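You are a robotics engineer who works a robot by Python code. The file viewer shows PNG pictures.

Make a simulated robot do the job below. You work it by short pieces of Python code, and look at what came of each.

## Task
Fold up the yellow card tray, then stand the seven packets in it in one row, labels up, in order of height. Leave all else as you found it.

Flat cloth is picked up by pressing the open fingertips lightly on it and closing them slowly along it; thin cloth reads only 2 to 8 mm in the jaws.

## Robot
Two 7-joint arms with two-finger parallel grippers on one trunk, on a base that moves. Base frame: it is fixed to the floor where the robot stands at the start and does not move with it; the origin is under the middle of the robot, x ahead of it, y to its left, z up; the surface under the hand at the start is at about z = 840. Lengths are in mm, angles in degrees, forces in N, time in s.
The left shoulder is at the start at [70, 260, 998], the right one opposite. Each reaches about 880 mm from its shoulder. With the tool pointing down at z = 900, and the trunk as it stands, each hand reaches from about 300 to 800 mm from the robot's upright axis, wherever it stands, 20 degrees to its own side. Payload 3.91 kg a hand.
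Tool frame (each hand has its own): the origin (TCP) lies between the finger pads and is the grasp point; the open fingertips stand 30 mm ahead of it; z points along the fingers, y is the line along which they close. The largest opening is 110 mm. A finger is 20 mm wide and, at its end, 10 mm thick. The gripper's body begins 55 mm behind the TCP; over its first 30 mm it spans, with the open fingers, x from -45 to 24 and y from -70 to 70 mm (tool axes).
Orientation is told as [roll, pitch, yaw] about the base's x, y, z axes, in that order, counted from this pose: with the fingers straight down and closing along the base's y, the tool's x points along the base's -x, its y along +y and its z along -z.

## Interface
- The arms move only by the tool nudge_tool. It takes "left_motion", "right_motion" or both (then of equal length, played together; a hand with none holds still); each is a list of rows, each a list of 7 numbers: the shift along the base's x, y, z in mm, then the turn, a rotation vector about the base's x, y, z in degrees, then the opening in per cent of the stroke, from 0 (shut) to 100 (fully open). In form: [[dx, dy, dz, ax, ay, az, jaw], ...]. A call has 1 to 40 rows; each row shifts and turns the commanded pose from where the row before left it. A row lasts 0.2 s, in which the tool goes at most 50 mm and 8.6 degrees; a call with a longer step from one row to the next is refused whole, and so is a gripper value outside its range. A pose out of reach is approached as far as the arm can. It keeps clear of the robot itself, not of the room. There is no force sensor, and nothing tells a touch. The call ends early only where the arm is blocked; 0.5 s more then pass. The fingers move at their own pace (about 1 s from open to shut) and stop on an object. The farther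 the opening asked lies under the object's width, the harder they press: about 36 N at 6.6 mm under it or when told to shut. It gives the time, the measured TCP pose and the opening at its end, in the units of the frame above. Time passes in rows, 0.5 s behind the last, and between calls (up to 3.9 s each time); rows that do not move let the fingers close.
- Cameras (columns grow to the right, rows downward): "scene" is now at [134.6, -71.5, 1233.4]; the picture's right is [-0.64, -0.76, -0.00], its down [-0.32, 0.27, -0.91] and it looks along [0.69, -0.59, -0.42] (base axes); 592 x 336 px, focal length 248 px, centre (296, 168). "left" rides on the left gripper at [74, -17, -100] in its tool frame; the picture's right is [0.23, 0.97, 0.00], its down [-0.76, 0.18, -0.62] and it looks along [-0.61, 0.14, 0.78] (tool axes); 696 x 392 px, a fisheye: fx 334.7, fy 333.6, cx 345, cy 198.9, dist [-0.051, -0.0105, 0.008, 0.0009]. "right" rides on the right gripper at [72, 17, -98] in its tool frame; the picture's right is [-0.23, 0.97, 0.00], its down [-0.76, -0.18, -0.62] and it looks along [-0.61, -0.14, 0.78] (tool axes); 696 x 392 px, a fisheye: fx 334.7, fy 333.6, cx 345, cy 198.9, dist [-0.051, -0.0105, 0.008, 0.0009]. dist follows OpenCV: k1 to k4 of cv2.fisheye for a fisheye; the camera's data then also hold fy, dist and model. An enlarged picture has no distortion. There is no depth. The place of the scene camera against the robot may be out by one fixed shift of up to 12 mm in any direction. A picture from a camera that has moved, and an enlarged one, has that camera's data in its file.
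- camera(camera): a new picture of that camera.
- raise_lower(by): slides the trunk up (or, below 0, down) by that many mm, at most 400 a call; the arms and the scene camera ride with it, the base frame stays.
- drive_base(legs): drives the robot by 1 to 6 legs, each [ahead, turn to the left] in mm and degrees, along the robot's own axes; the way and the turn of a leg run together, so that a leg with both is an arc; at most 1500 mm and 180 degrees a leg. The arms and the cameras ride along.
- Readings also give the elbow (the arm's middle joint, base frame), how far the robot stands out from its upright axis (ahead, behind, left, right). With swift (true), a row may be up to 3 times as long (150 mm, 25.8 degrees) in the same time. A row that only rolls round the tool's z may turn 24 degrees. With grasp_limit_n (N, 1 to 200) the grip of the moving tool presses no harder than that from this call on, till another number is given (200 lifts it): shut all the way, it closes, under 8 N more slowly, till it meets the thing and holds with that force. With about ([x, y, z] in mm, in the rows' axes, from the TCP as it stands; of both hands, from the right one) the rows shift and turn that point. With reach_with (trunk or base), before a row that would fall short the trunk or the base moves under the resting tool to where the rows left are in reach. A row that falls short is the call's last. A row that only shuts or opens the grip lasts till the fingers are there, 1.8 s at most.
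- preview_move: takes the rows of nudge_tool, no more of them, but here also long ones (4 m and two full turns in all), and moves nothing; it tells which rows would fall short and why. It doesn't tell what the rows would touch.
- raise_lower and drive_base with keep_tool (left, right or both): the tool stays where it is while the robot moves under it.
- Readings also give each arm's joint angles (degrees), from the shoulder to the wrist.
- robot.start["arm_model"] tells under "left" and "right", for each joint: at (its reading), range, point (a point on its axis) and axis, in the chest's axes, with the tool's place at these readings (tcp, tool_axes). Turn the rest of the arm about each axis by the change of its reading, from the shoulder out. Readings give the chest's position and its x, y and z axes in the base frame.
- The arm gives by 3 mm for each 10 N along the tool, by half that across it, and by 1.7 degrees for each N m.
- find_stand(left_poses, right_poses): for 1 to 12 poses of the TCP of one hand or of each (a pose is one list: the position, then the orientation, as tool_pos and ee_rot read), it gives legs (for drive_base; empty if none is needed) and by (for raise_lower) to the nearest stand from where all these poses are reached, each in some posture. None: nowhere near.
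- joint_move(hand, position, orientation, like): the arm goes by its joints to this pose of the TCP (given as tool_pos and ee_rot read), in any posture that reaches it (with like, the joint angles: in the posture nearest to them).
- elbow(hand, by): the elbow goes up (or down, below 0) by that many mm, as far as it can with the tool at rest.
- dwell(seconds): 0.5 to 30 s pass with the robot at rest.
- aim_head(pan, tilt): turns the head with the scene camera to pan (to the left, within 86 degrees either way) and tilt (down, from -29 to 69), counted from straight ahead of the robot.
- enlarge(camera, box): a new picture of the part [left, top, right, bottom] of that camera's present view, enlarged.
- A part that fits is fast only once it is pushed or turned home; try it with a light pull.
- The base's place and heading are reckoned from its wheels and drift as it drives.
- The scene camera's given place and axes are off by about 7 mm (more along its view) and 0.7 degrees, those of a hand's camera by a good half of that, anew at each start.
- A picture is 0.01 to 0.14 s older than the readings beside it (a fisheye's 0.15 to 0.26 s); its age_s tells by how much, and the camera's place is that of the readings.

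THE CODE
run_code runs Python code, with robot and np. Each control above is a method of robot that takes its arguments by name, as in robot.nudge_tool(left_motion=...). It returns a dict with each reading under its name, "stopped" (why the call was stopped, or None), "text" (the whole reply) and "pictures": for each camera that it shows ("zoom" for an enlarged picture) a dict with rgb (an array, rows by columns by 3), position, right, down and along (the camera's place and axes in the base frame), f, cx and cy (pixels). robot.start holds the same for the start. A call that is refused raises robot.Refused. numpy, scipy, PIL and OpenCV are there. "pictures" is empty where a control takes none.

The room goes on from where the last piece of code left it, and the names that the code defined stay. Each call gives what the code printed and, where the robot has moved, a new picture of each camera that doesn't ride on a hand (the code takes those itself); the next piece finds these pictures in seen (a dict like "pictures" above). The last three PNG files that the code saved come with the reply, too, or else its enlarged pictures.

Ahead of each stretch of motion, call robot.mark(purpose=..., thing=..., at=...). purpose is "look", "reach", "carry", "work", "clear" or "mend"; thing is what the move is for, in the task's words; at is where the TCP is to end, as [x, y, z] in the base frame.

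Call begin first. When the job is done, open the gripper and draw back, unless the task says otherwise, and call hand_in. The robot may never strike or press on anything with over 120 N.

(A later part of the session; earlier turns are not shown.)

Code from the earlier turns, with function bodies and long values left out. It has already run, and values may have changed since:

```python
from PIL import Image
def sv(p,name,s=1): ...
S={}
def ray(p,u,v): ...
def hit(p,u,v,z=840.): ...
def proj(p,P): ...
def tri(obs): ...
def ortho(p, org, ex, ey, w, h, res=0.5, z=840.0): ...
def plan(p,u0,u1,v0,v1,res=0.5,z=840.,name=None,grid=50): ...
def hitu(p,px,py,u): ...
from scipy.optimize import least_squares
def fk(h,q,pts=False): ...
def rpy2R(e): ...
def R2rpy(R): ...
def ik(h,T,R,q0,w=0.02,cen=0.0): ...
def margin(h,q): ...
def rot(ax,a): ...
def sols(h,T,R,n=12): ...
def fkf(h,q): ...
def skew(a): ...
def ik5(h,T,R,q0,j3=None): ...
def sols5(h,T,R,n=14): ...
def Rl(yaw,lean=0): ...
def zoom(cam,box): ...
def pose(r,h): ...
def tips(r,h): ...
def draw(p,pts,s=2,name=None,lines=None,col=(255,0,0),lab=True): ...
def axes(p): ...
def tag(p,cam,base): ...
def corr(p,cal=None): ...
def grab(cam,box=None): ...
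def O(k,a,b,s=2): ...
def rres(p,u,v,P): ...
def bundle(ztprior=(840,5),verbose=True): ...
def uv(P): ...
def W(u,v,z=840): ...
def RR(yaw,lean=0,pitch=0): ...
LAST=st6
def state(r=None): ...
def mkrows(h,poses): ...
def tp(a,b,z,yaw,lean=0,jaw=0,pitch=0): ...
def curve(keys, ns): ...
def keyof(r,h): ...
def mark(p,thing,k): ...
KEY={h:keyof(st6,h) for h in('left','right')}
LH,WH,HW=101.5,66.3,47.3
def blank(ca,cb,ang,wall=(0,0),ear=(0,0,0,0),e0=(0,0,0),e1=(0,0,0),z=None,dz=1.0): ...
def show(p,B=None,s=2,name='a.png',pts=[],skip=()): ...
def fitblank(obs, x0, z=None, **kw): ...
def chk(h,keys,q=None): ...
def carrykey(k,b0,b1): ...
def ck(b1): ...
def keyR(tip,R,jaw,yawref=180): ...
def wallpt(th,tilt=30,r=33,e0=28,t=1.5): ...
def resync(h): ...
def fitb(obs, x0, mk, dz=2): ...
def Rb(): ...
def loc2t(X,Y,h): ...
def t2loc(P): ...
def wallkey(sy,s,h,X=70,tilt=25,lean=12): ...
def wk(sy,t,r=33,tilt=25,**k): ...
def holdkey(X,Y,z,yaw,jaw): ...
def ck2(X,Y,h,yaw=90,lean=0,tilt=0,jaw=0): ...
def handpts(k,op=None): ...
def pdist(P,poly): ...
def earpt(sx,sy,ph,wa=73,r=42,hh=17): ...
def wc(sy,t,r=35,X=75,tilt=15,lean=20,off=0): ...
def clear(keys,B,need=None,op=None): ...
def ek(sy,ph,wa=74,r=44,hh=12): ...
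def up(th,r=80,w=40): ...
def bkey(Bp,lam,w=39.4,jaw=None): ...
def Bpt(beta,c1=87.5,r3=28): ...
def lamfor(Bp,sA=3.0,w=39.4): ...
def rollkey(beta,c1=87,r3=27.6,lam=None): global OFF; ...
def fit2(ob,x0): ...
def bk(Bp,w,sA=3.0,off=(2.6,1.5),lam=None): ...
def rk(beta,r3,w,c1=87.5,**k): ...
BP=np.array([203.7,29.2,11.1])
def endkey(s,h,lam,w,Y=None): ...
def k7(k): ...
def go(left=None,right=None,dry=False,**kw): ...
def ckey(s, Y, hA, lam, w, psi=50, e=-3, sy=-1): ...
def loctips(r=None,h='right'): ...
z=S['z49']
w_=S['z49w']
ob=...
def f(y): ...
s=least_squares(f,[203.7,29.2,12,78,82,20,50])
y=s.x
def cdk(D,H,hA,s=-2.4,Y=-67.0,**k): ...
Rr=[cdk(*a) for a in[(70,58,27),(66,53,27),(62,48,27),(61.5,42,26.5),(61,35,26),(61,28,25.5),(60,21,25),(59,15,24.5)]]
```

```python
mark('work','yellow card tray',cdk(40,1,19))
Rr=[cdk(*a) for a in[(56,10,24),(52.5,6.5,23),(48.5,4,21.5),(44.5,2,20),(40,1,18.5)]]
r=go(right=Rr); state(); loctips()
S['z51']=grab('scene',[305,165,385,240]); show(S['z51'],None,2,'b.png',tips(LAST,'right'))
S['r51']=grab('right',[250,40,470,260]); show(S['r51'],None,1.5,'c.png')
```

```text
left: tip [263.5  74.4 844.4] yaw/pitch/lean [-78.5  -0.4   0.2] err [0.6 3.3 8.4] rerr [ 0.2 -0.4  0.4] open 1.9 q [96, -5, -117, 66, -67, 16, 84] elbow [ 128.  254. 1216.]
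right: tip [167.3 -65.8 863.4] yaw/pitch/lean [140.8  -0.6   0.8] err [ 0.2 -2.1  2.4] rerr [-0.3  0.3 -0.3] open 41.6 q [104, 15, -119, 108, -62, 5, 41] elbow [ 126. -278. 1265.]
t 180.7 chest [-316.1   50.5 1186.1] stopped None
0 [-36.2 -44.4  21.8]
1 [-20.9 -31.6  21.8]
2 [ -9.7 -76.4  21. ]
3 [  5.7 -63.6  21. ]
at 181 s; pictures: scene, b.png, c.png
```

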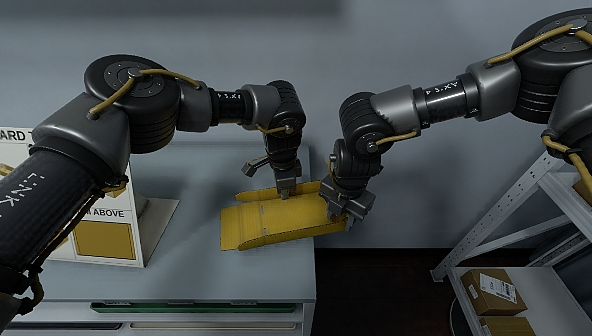

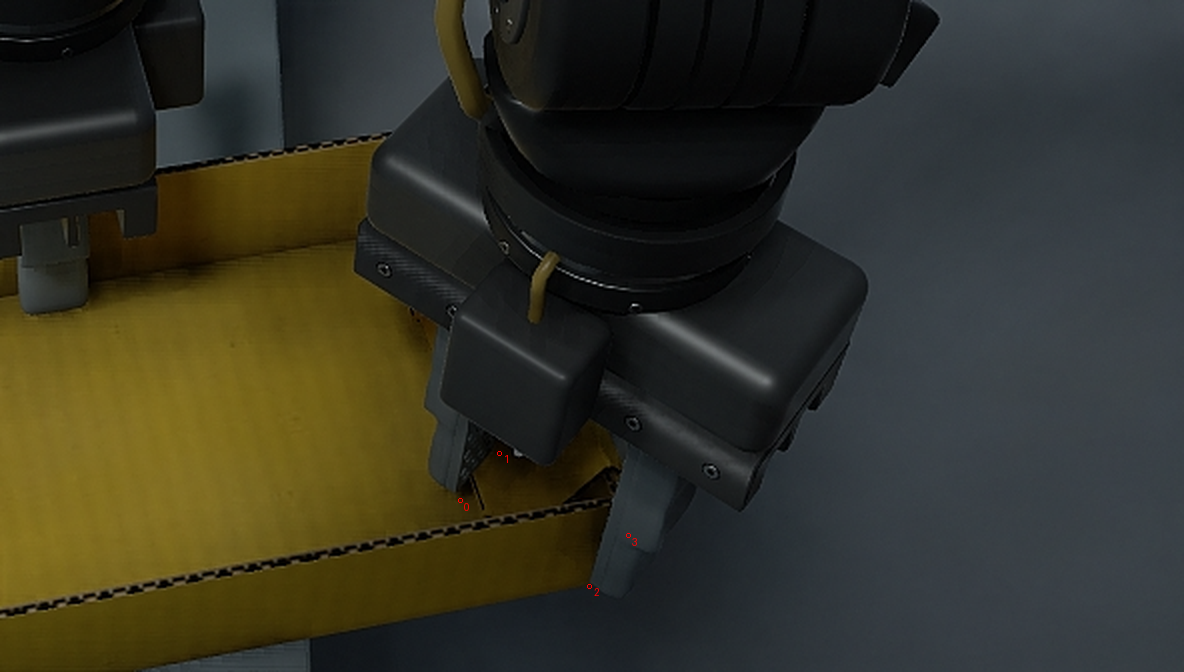

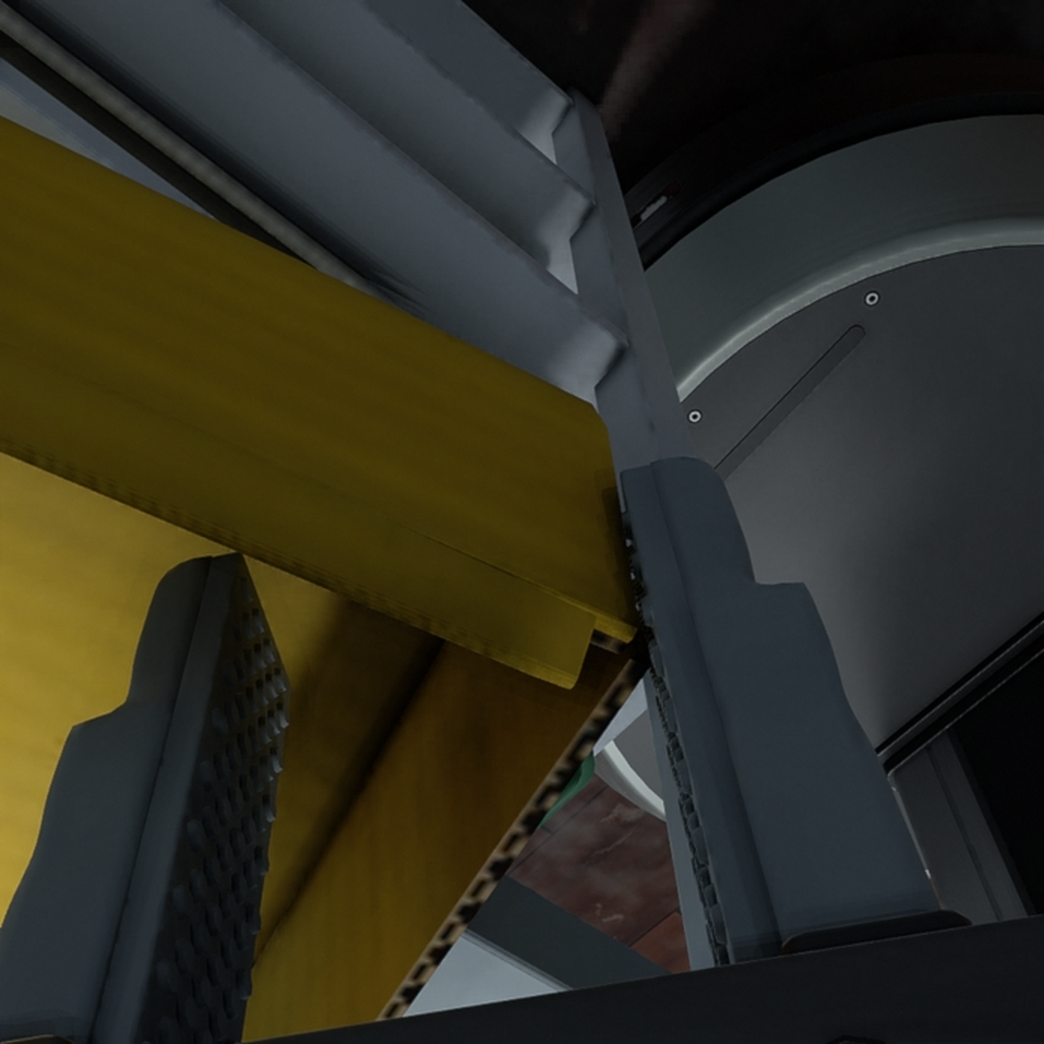

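```python
mark('work','yellow card tray',cdk(22,0,16))
Rr=[cdk(*a,s=-2.0) for a in[(36,0,17.5),(32,0,16.5),(28,0,16),(24,0,15.5)]]
k=cdk(22.5,0,15,s=-2.0); k[5]=20/1.1; k2=k.copy(); k2[5]=15/1.1
r=go(right=Rr+[k,k2,k2]); state(); loctips()
S['z52']=grab('scene',[305,165,385,240]); show(S['z52'],None,2,'b.png',tips(LAST,'right'))
S['r52']=grab('right',[250,40,470,260]); show(S['r52'],None,1.5,'c.png')
```

```text
left: tip [264.9  74.4 843.5] yaw/pitch/lean [-78.4  -0.6   0. ] err [1.9 3.4 7.5] rerr [ 0.  -0.6  0.5] open 1.9 q [96, -5, -117, 66, -67, 16, 84] elbow [ 126.  253. 1217.]
right: tip [160.4 -73.1 860.5] yaw/pitch/lean [141.2   0.   -0.2] err [-1.4 -2.3  3.5] rerr [-0.2  0.   0.1] open 18.9 q [104, 16, -119, 110, -62, 5, 41] elbow [ 123. -280. 1263.]
t 182.6 chest [-317.4   50.7 1186.4] stopped None
0 [-23.2 -61.4  18.4]
1 [ -7.9 -48.5  18.5]
2 [-11.  -75.9  18.5]
3 [  4.3 -63.   18.6]
at 183 s; pictures: scene, b.png, c.png
```

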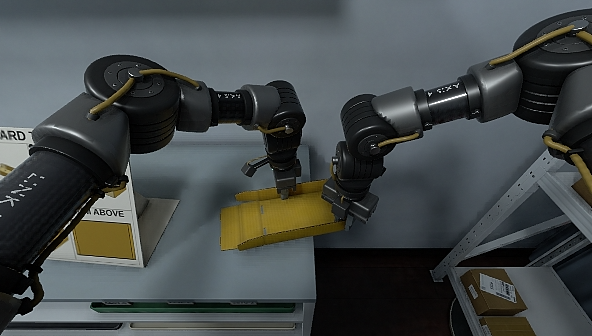

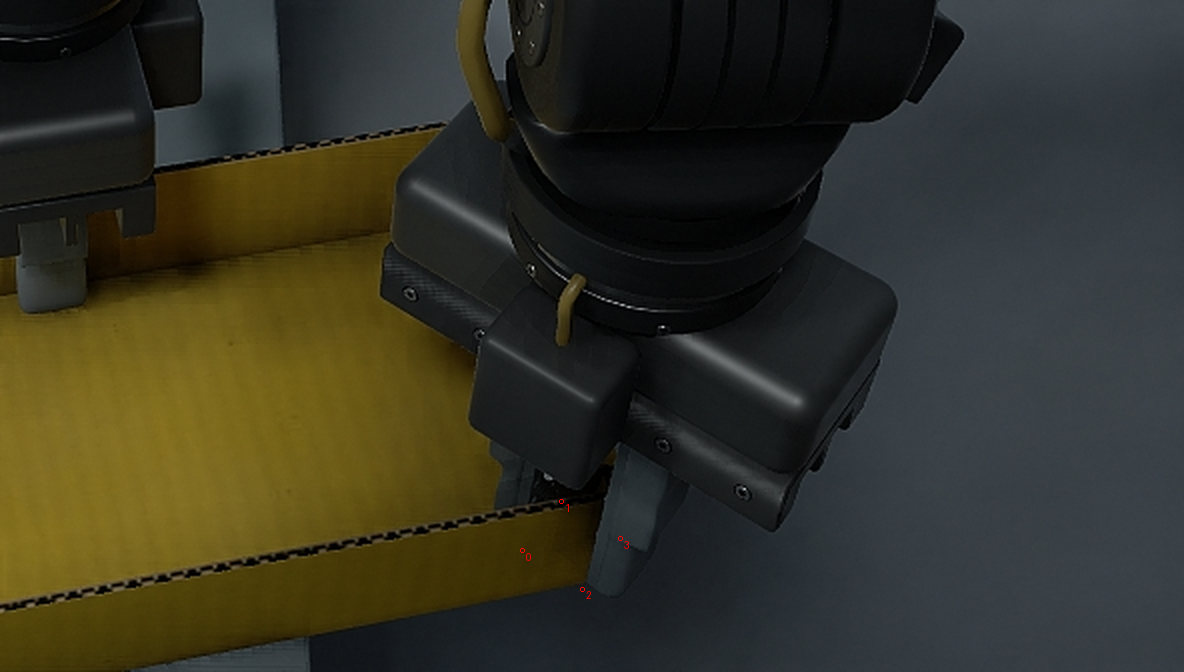

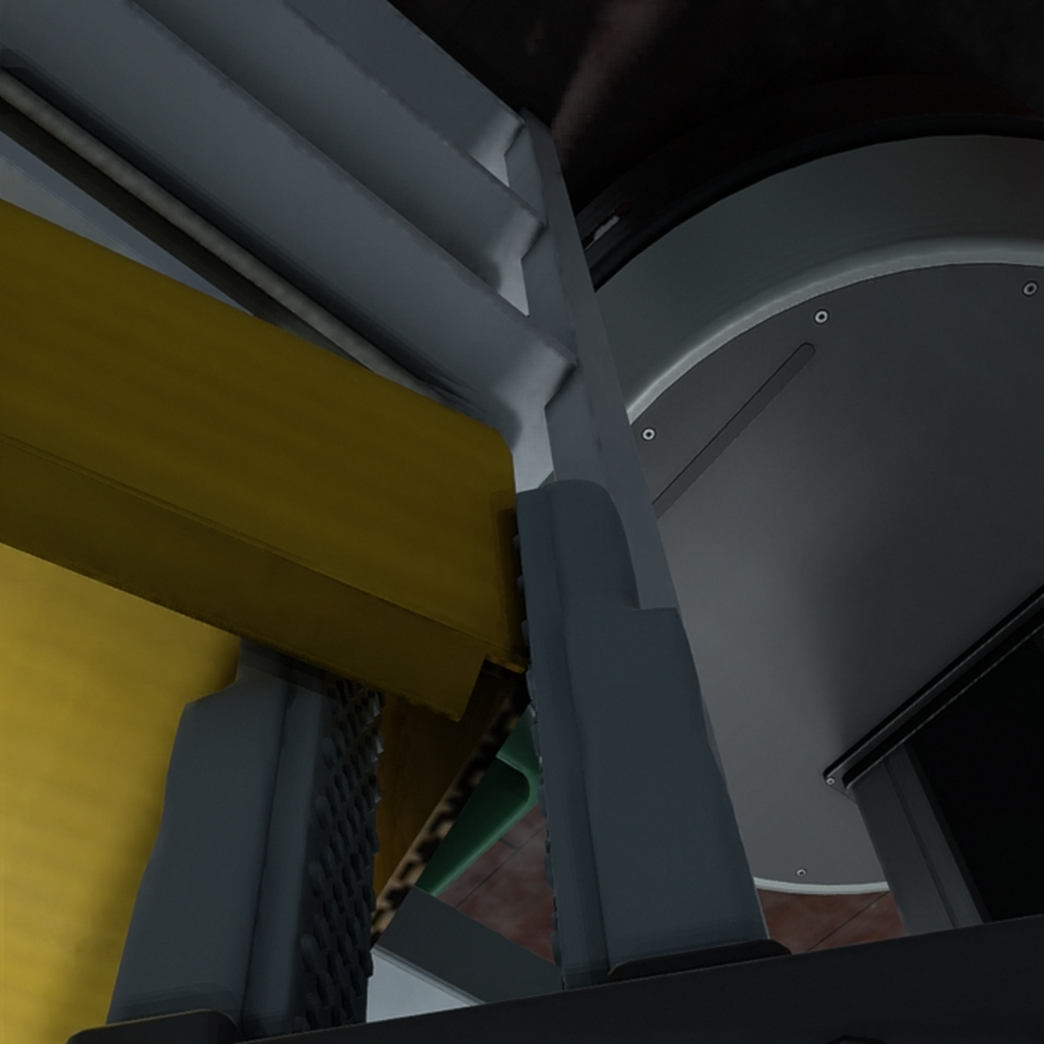

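```python
print(r['text'])
S['r52b']=grab('right',[310,150,390,220]); 
p=S['r52b']; im=np.clip(p['rgb'].astype(float)*2.5,0,255).astype(np.uint8); Image.fromarray(im).resize((1044,1044),Image.LANCZOS).save('a.png')
S['r52c']=grab('right'); show(S['r52c'],None,2,'b.png')
S['l52']=grab('left',[0,0,696,392]); show(S['l52'],None,1.5,'c.png')
```

```text
time_s: 182.6
left_tool_pos: [603.4, -742.8, 873.5]
left_ee_rot: [0.6, -0.1, -96.8]
left_opening: 1.9
left_joint angles: [96.2, -5.2, -116.7, 66.3, -67.0, 16.0, 84.3]
left_elbow: [528.2, -529.1, 1217.3]
right_tool_pos: [458.0, -849.7, 890.5]
right_ee_rot: [0.2, 0.1, 122.8]
right_opening: 18.9
right_joint angles: [104.0, 15.7, -118.9, 109.5, -62.3, 4.9, 41.2]
right_elbow: [357.3, -1034.5, 1262.9]
right joints allow a turn about the tool's z of: [130.0, -220.0]
trunk travel left (down, up): [-696.0, 244.0]
robot x, y, heading: [45.2, -582.7, -17.6]
stands out: [636.0, 284.0, 323.0, 407.0]
chest position: [43.8, -581.4, 1186.4]
chest axes: [[0.953, -0.303, 0.0028], [0.303, 0.953, 0.0002], [-0.0027, 0.0006, 1.0]]
head pan, tilt: [0.0, 45.0]
at 183 s; pictures: a.png, b.png, c.png
```

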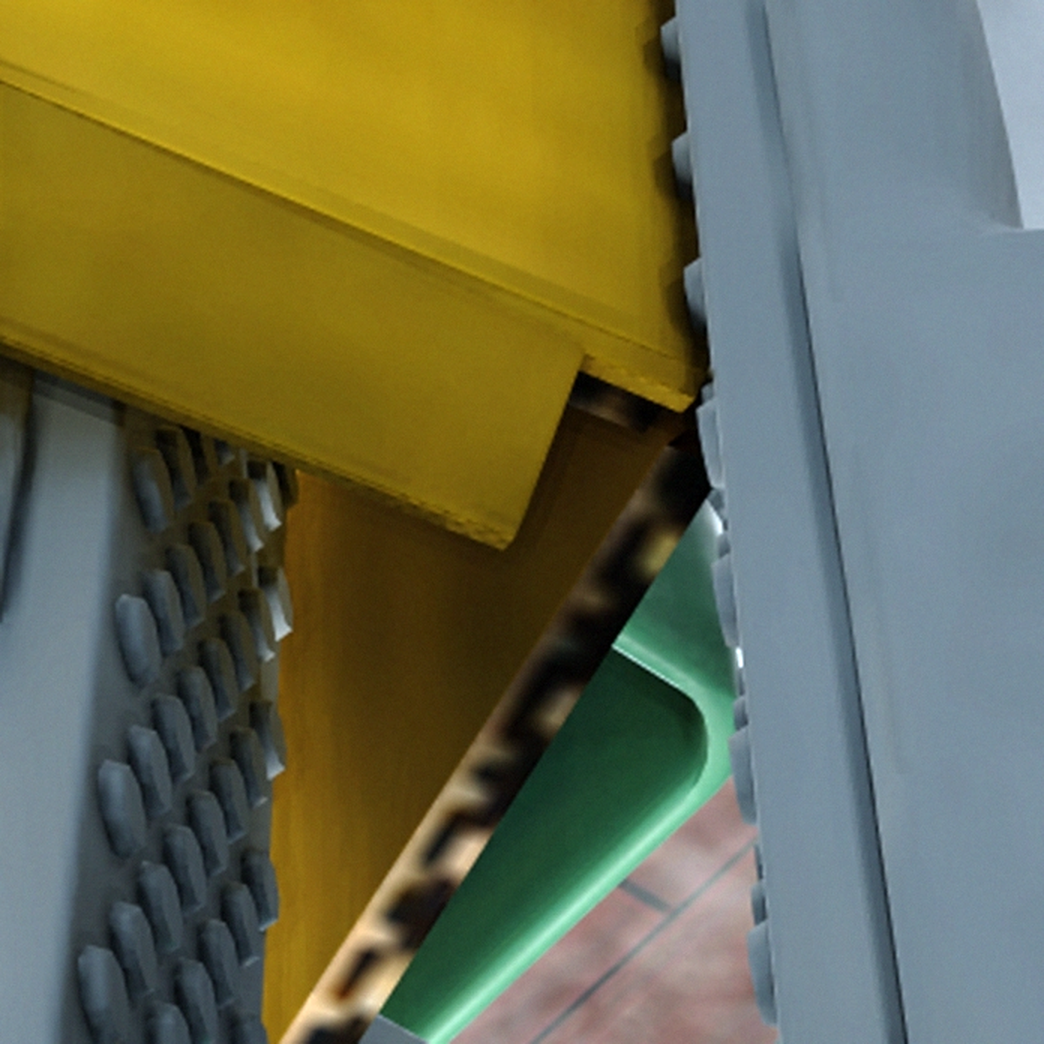

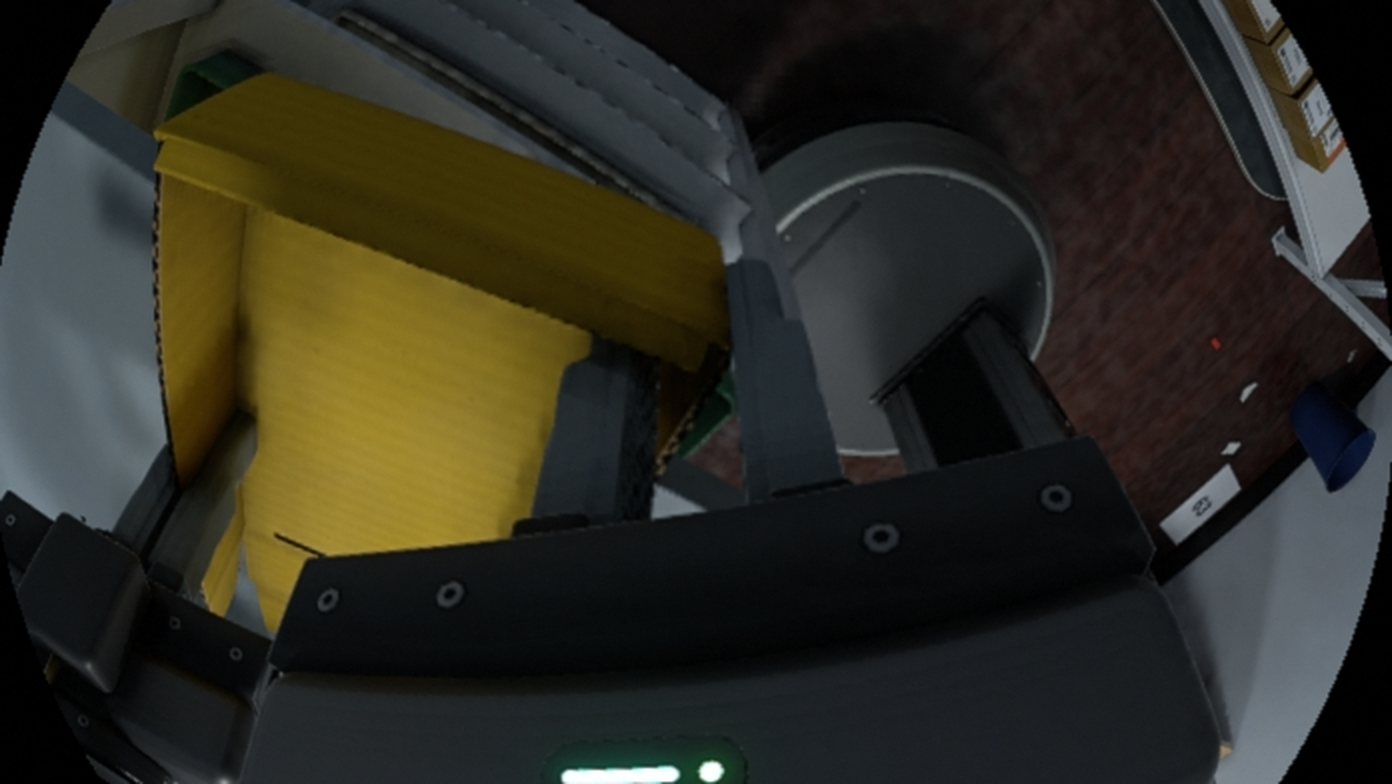

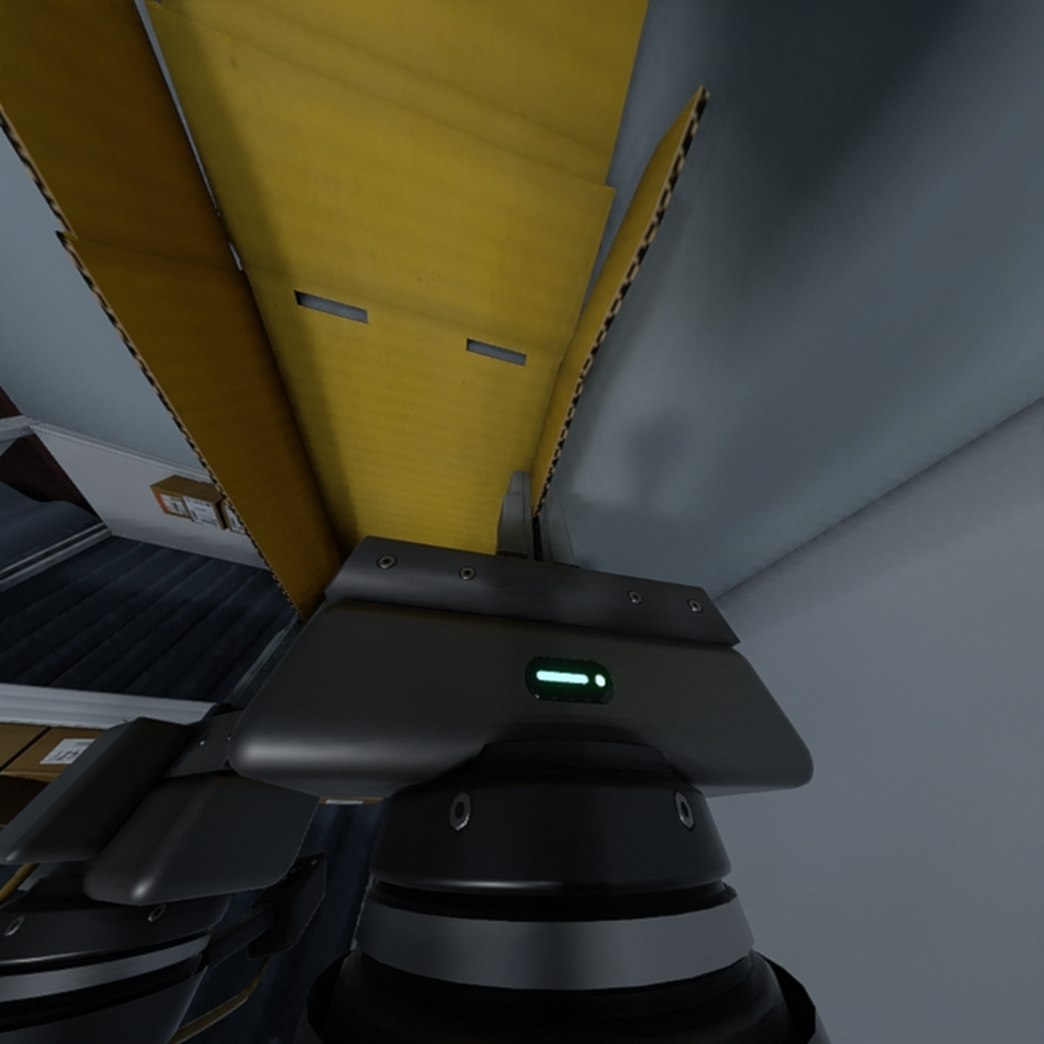

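```python
def hitY(p,u,v,Y):
    o,d=ray(corr(p),u,v); o=t2loc(uv(o)); d2=t2loc(uv(ray(corr(p),u,v)[0]+d))-o
    return o+d2*(Y-o[1])/d2[1]-[LH,0,0]
p=S['r52b']
for nm,(a,b),Y in [('c2',(583,355),-63.5),('c3',(505,547),-63.5),('outer top corner',(686,410),-67.5),('wall top inner',(668,447),-64.8)]:
    print(nm,[hitY(p,a/1.5,b/1.5,Y+dy).round(1) for dy in(0,2)])
print(t2loc(uv(corr(p)['position'])))
p=S['r51']; print([hitY(p,a/1.5,b/1.5,-63.5).round(1) for a,b in[(597,617),(573,688)]])
p=S['r50']; print([hitY(p,a/1.5,b/1.5,-63.5).round(1) for a,b in[(524,610),(492,662)]],hitY(p,340/1.5,772/1.5,-60.7))
p=S['r49']; print([hitY(p,a/1.5,b/1.5,-63.5).round(1) for a,b in[(528,470),(486,510)]],hitY(p,163/1.5,814/1.5,-60.7))
plan(corr(dict(S['zr2'],cam='right',M=axes(S['r2']))),280,460,-10,160,0.15,z=843.4,name='a.png',grid=10) if False else None
im=plan(corr(S['zl6']),290,450,0,150,0.15,z=843.4,grid=10); im.save('a.png')
```

```text
c2 [array([ -2.5, -63.5,  40.3]), array([  0.9, -61.5,  46.3])]
c3 [array([ -8.5, -63.5,  44.1]), array([ -4.8, -61.5,  49.9])]
outer top corner [array([ -2.5, -67.5,  41. ]), array([  0.6, -65.5,  46.4])]
wall top inner [array([  0.4, -64.8,  48.8]), array([  3.5, -62.8,  54.1])]
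[162.6 -26.  153. ]
[array([ -1.3, -63.5,  38.8]), array([ -6.6, -63.5,  44.2])]
[array([-10. , -63.5,  35.5]), array([-16. , -63.5,  38.5])] [-60.1 -60.7  18.1]
[array([ 28.1, -63.5,  73.4]), array([ 28.8, -63.5,  79.5])] [ -1.2 -60.7  96.6]
at 183 s; pictures: a.png
```

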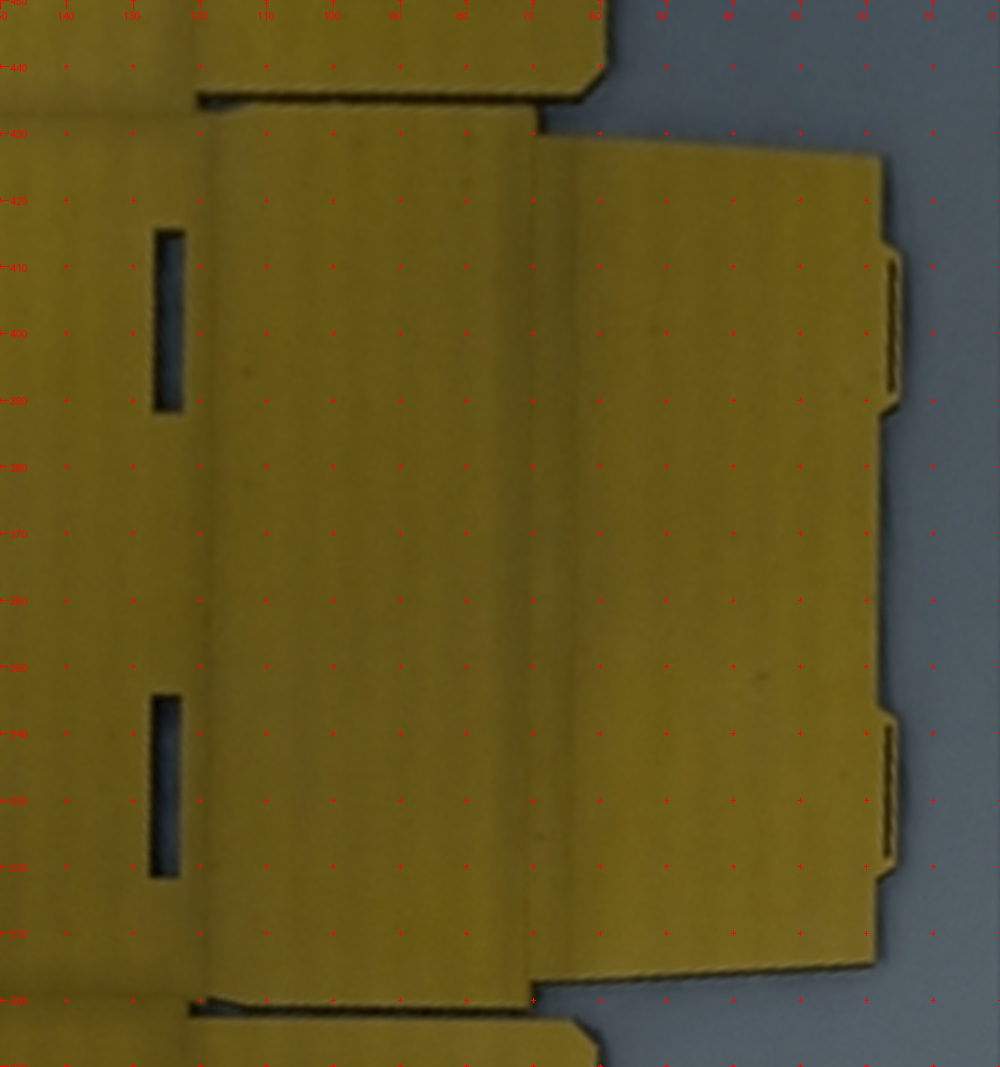

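```python
print(KEY); state()
```

```text
{'left': array([262.7,  71. , 836. , 281.1,   0. ,   0. ,   0. ]), 'right': array([161.8, -70.7, 857. , 141.1,   0. ,  13.6,   0. ])}
left: tip [264.9  74.4 843.5] yaw/pitch/lean [-78.4  -0.6   0. ] err [1.9 3.4 7.5] rerr [ 0.  -0.6  0.5] open 1.9 q [96, -5, -117, 66, -67, 16, 84] elbow [ 126.  253. 1217.]
right: tip [160.4 -73.1 860.5] yaw/pitch/lean [141.2   0.   -0.2] err [-1.4 -2.3  3.5] rerr [-0.2  0.   0.1] open 18.9 q [104, 16, -119, 110, -62, 5, 41] elbow [ 123. -280. 1263.]
t 182.6 chest [-317.4   50.7 1186.4] stopped None
at 183 s; pictures: none, as the robot has not moved
```

```python
ps=grab('scene'); pl=grab('left'); pr=grab('right')
Image.fromarray(ps['rgb']).resize((1184,672),Image.LANCZOS).save('a.png')
Image.fromarray(pl['rgb']).resize((1392,784),Image.LANCZOS).save('b.png')
Image.fromarray(pr['rgb']).resize((1392,784),Image.LANCZOS).save('c.png')
```

```text
at 183 s; pictures: a.png, b.png, c.png
```

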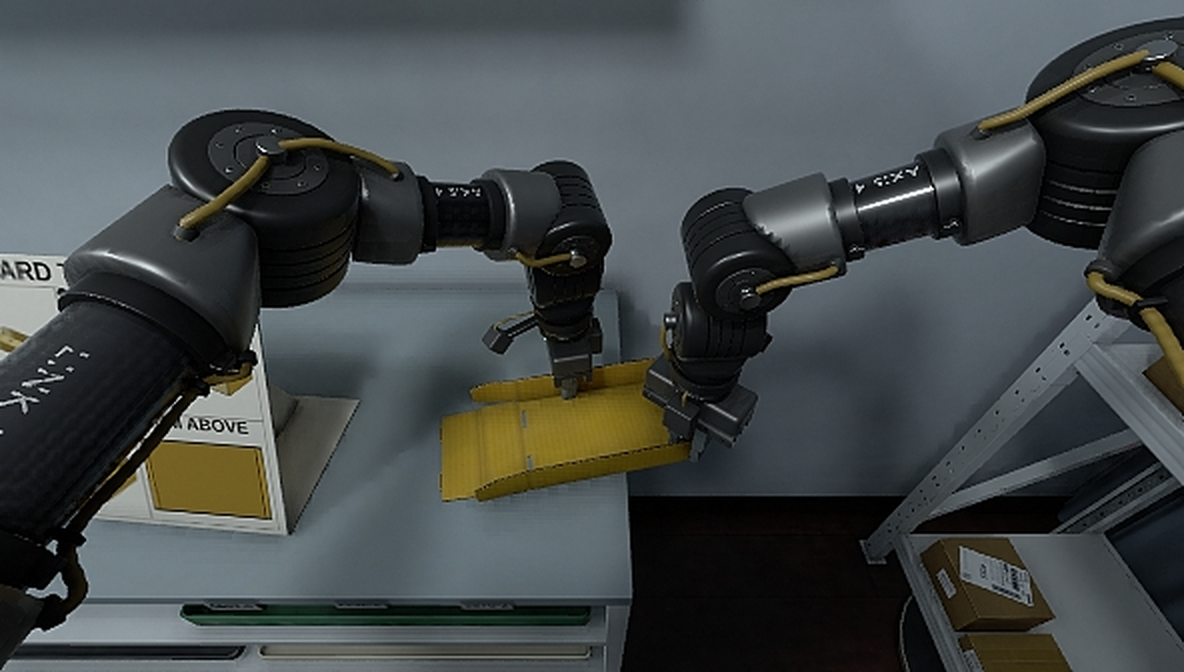

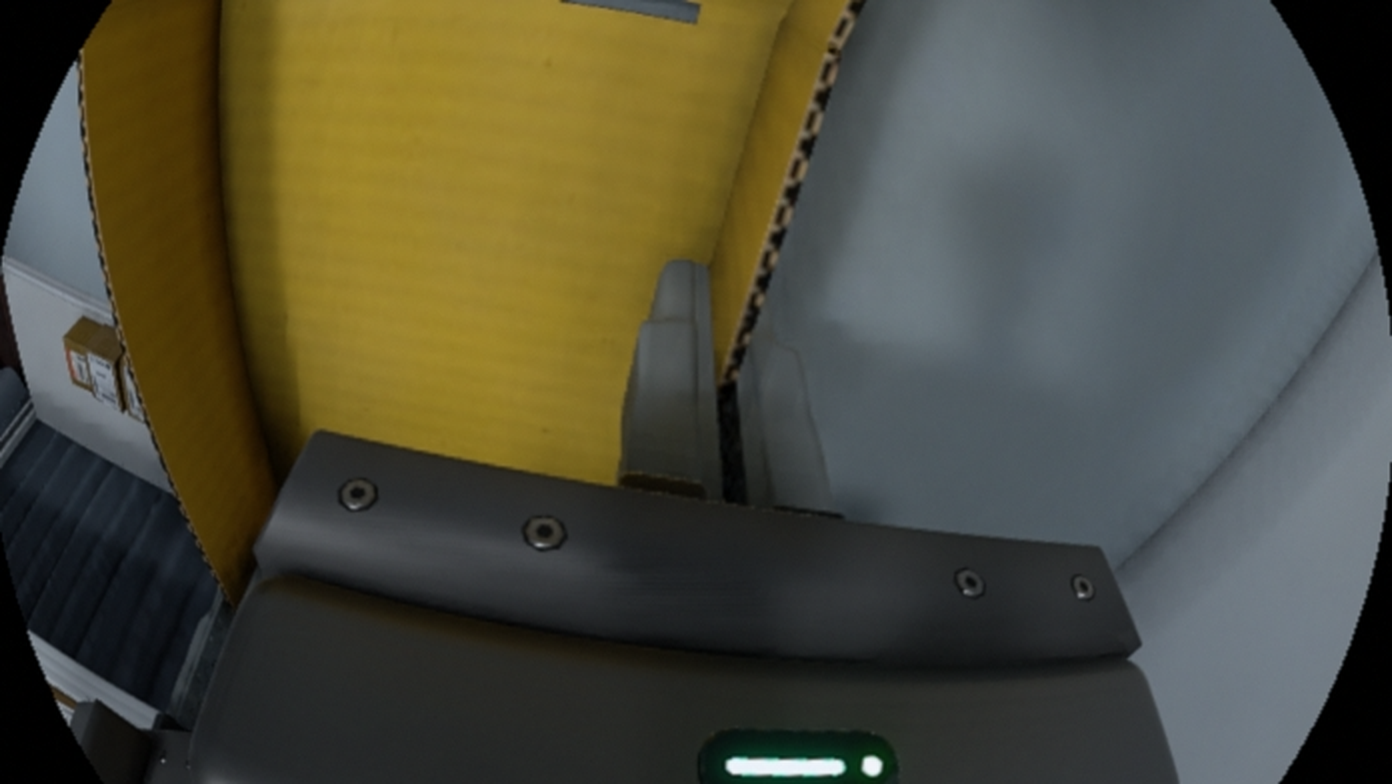

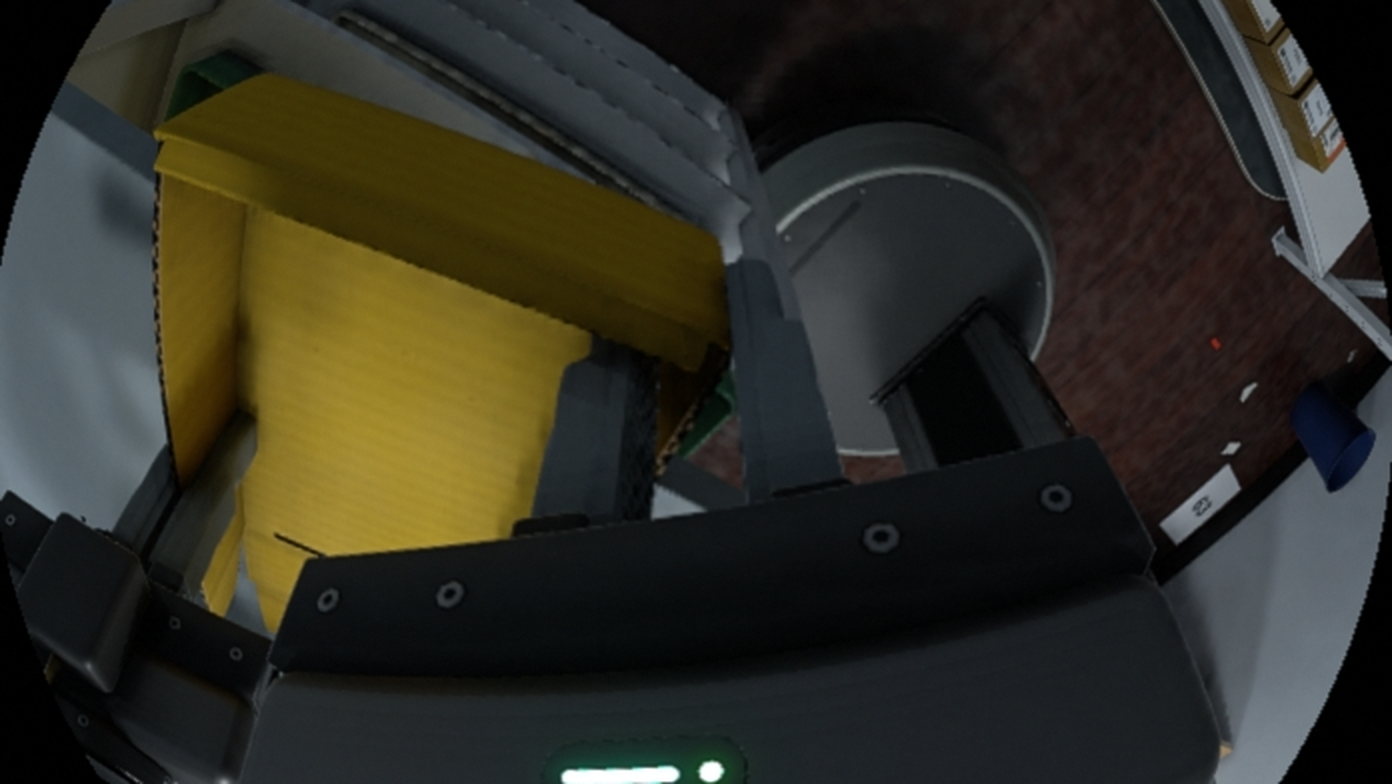

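```python
print(LAST.keys()); print(LAST['text'][:1500])
loctips()
def rock(th,D0=19.0,eng=30.5,sq=4.0,s0=-2.0,h0=17.0,dz=0):
    t=np.radians(th); w=(D0+eng*np.sin(t))/np.cos(t); do=eng*np.sin(t); p=np.radians(50)
    # same centre as cdk(22.5,..) at th=0: outer face is 1.75 inside of the nominal point
    k=ckey(s0+(do-1.75)*np.cos(p),-67-(do-1.75)*np.sin(p),h0+eng*(1-np.cos(t))+dz,-th,w); k[5]=(w-sq)/1.1
    return k
print(KEY['right'],rock(0,h0=15))
ks=[rock(t,h0=15.5) for t in(3,6,9,12,14)]
for k in ks: print(k.round(1))
chk('right',ks)
print(np.linalg.norm(handpts(ks[-1])[:,None]-handpts(KEY['left'])[None],axis=2).min())
go(right=ks,dry=True)
S['r_before']=grab('right',[40,10,400,250]); Image.fromarray(S['r_before']['rgb']).save('a.png'); print(S['r_before']['rgb'].shape)
```

```text
dict_keys(['stopped', 'text', 'time_s', 'left_tool_pos', 'left_ee_rot', 'left_opening', 'left_joint angles', 'left_elbow', 'right_tool_pos', 'right_ee_rot', 'right_opening', 'right_joint angles', 'right_elbow', "right joints allow a turn about the tool's z of", 'trunk travel left (down, up)', 'robot x, y, heading', 'stands out', 'chest position', 'chest axes', 'head pan, tilt', 'pictures'])
time_s: 182.6
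left_tool_pos: [603.4, -742.8, 873.5]
left_ee_rot: [0.6, -0.1, -96.8]
left_opening: 1.9
left_joint angles: [96.2, -5.2, -116.7, 66.3, -67.0, 16.0, 84.3]
left_elbow: [528.2, -529.1, 1217.3]
right_tool_pos: [458.0, -849.7, 890.5]
right_ee_rot: [0.2, 0.1, 122.8]
right_opening: 18.9
right_joint angles: [104.0, 15.7, -118.9, 109.5, -62.3, 4.9, 41.2]
right_elbow: [357.3, -1034.5, 1262.9]
right joints allow a turn about the tool's z of: [130.0, -220.0]
trunk travel left (down, up): [-696.0, 244.0]
robot x, y, heading: [45.2, -582.7, -17.6]
stands out: [636.0, 284.0, 323.0, 407.0]
chest position: [43.8, -581.4, 1186.4]
chest axes: [[0.953, -0.303, 0.0028], [0.303, 0.953, 0.0002], [-0.0027, 0.0006, 1.0]]
head pan, tilt: [0.0, 45.0]
0 [-23.2 -61.4  18.4]
1 [ -7.9 -48.5  18.5]
2 [-11.  -75.9  18.5]
3 [  4.3 -63.   18.6]
[161.8 -70.7 857.  141.1   0.   13.6   0. ] [161.8 -70.7 857.  141.1  -0.   13.6   0. ]
[161.3 -71.3 857.  141.1  -2.3  15.1   1.9]
[160.8 -71.9 856.5 141.3  -4.7  16.6   3.8]
[160.3 -72.6 856.  141.4  -7.   18.2   5.6]
[159.8 -73.2 855.5 141.7  -9.4  19.9   7.5]
[159.5 -73.6 855.1 141.9 -11.   21.1   8.7]
  r [161, -71, 857, 141, -2, 15, 2] q [104, 13, -119, 106, -64, 8, 40] e 0.0 m 20.0 elbow [ 124. -265. 1261.] wrist [ 169.  -62. 1077.]
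  r [161, -72, 857, 141, -5, 17, 4] q [104, 11, -121, 104, -65, 11, 40] e 0.0 m 19.0 elbow [ 126. -250. 1264.] wrist [ 175.  -54. 1075.]
  r [160, -73, 856, 141, -7, 18, 6] q [104, 9, -122, 101, -65, 14, 39] e 0.0 m 19.0 elbow [ 126. -235. 1266.] wrist [ 182.  -46. 1073.]
  r [160, -73, 855, 142, -9, 20, 8] q [105, 6, -124, 99, -66, 18, 38] e 0.0 m 18.0 elbow [ 127. -220. 1267.] wrist [ 189.  -38. 1071.]
  r [160, -74, 855, 142, -11, 21, 9] q [105, 5, -125, 97, -67, 20, 37] e 0.0 m 17.0 elbow [ 127. -209. 1267.] wrist [ 193.  -32. 1069.]
14.747081361495294
right rows 5 max step 1.1 max turn 3.0
every row is in reach
(696, 696, 3)
at 183 s; pictures: scene, a.png
```

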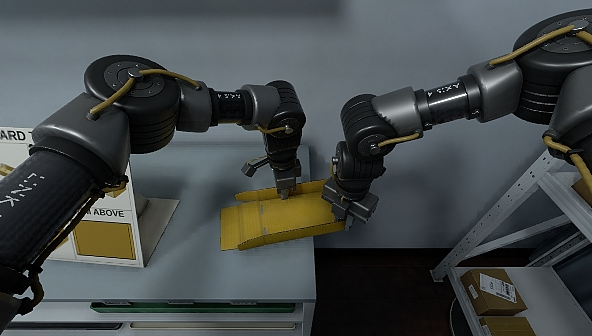

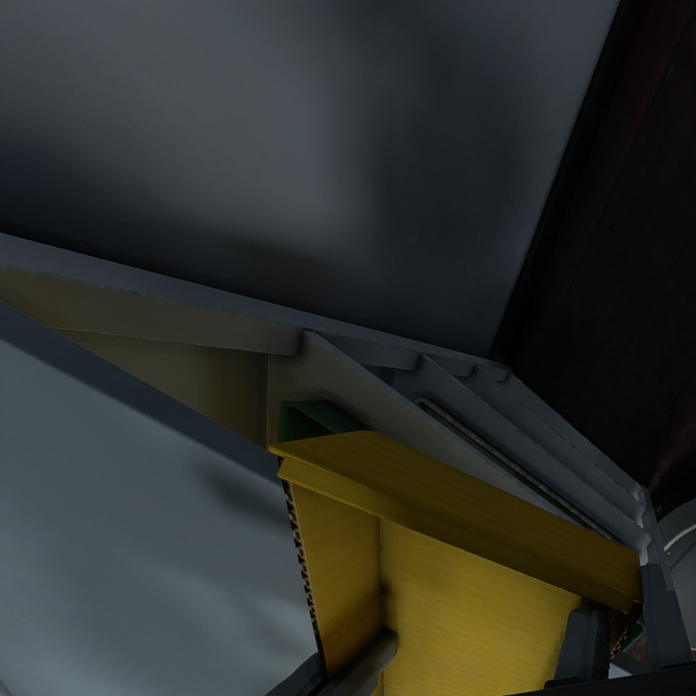

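```python
ks=[rock(t,h0=15.5) for t in(3,6,9,12)]
mark('work','yellow card tray: press the inner wall down',ks[-1])
r=go(right=ks); state(); loctips(); print(LAST['text'][:300])
pr=grab('right'); Image.fromarray(pr['rgb']).resize((1392,784),Image.LANCZOS).save('a.png')
z1=grab('right',[50,20,170,140]); Image.fromarray(z1['rgb']).save('b.png')
z2=grab('right',[280,90,400,210]); Image.fromarray(z2['rgb']).save('c.png')
```

```text
left: tip [265.   74.4 843.5] yaw/pitch/lean [-78.4  -0.3   0.1] err [2.2 3.4 7.5] rerr [ 0.1 -0.3  0.5] open 1.9 q [96, -5, -117, 66, -67, 16, 84] elbow [ 126.  253. 1217.]
right: tip [159.  -76.7 857.7] yaw/pitch/lean [141.6   7.5  -8.9] err [-0.8 -3.8  2.3] rerr [ 0.5 -0.  -0.1] open 24.5 q [103, 8, -121, 99, -68, 16, 38] elbow [ 131. -229. 1260.]
t 184.6 chest [-317.    50.7 1186.4] stopped None
0 [-21.6 -61.4  13.3]
1 [ -6.2 -48.6  13.2]
2 [ -6.1 -79.8  18.2]
3 [  9.2 -67.   18.1]
time_s: 184.6
left_tool_pos: [603.7, -742.9, 873.5]
left_ee_rot: [0.3, 0.0, -96.8]
left_opening: 1.9
left_joint angles: [96.2, -5.2, -116.6, 66.2, -67.1, 16.2, 84.3]
left_elbow: [528.2, -529.1, 1217.3]
right_tool_pos: [460.7, -849.7, 887.1]
right_ee_rot: [11.6, -0.3, 122.6]
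right_opening: 24.5
right
at 185 s; pictures: scene, a.png, b.png, c.png
```

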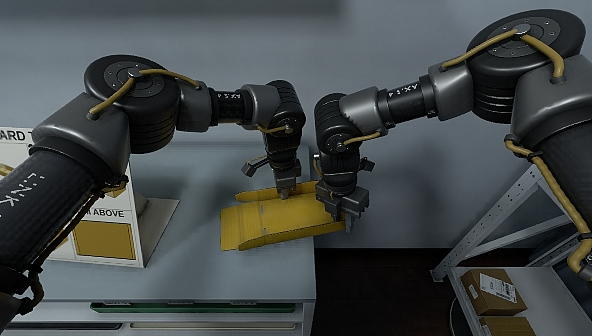

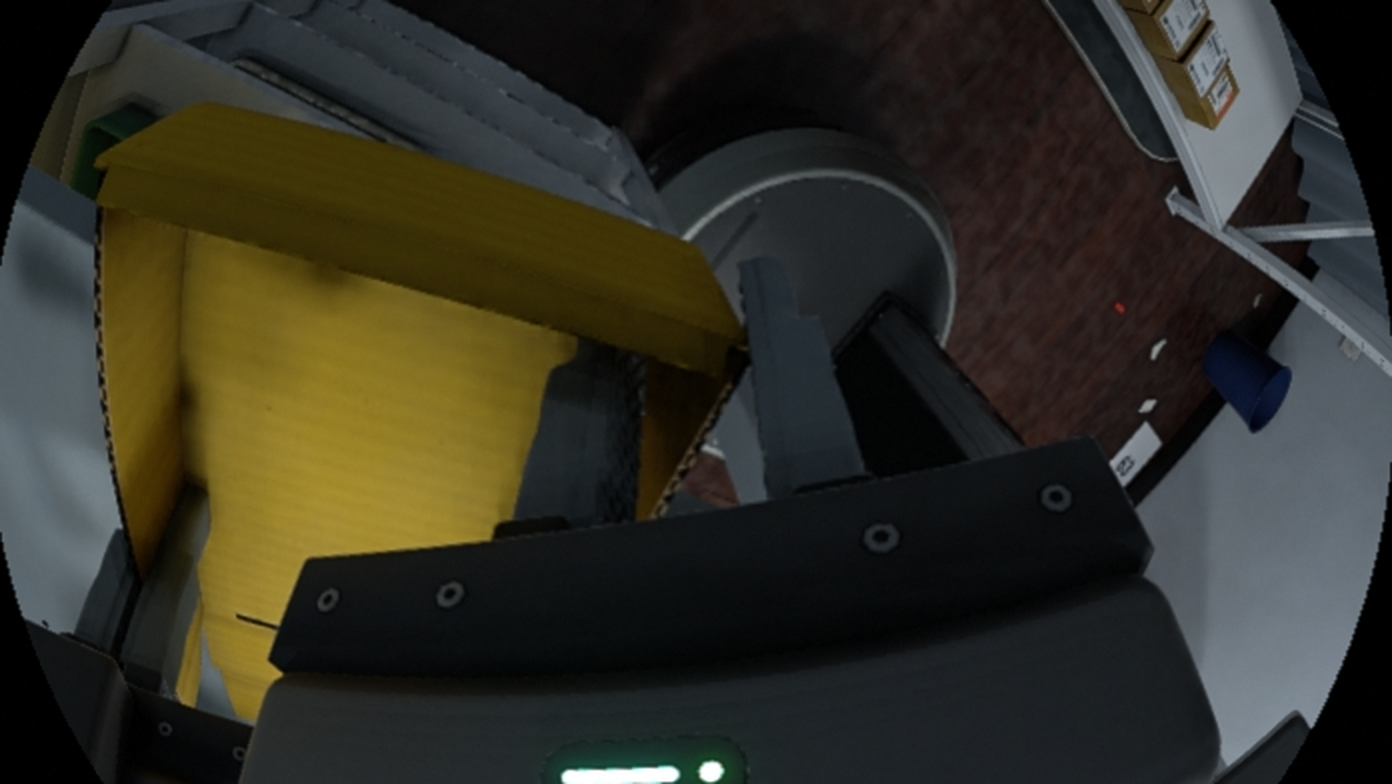

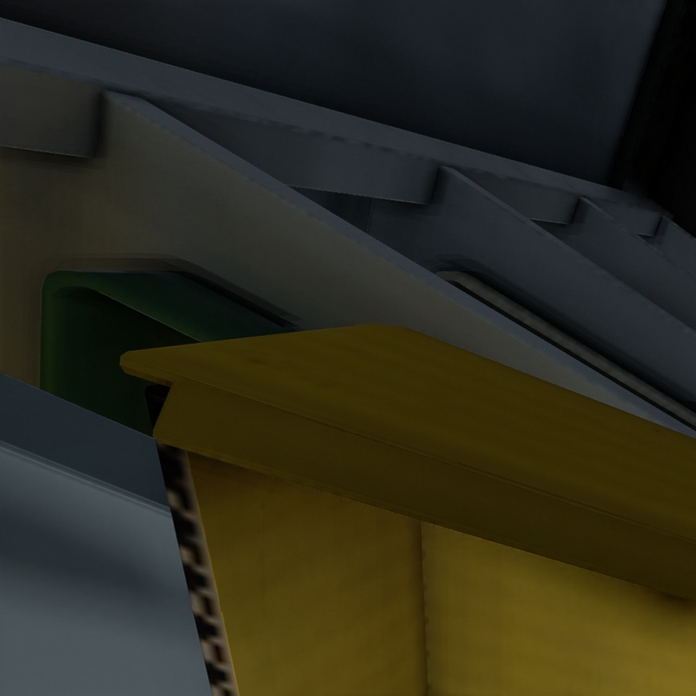

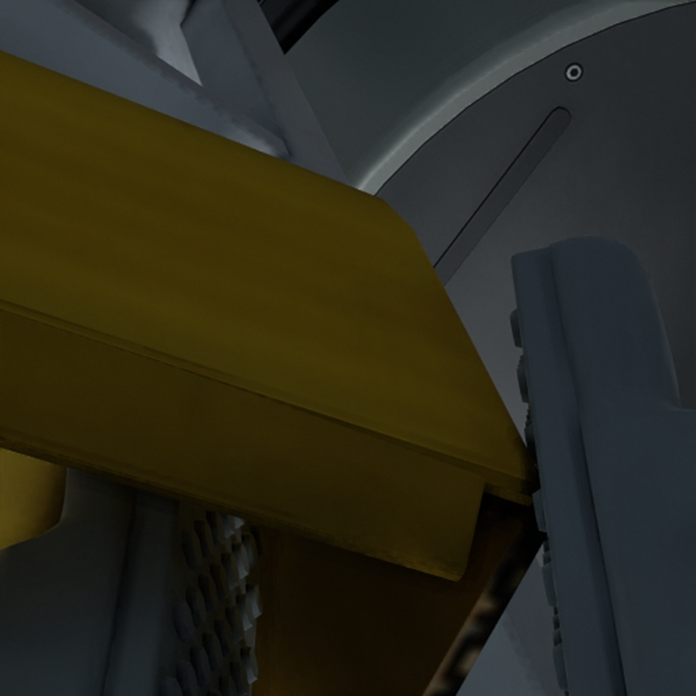

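```python
for p,pts,Y in((z2,[(485,487),(460,580)],-63.5),(z1,[(172,382),(153,437)],63.5)):
    a,b=[hitY(p,u,v,Y) for u,v in pts]; d=b-a; print(a,b,'tilt',np.degrees(np.arctan2(d[2],-d[0])),'len',np.hypot(d[0],d[2]))
print(hitY(z2,530,497,-67.5),hitY(z2,400,212,-67.5),hitY(z1,122,362,67.5),hitY(z1,370,325,67.5))
z3=grab('scene',[300,175,372,247]); Image.fromarray(z3['rgb']).save('a.png')
```

```text
[ -1.3 -63.5  40.1] [ -7.1 -63.5  43.9] tilt 32.614308591327024 len 6.908295087427593
[ 0.3 63.5 48.2] [-5.2 63.5 51.6] tilt 31.967712803817427 len 6.491498669588927
[ -1.2 -67.5  39.4] [  0.9 -67.5  -9.3] [ 0.5 67.5 47.8] [ 2.1 67.5  7.4]
at 185 s; pictures: a.png
```

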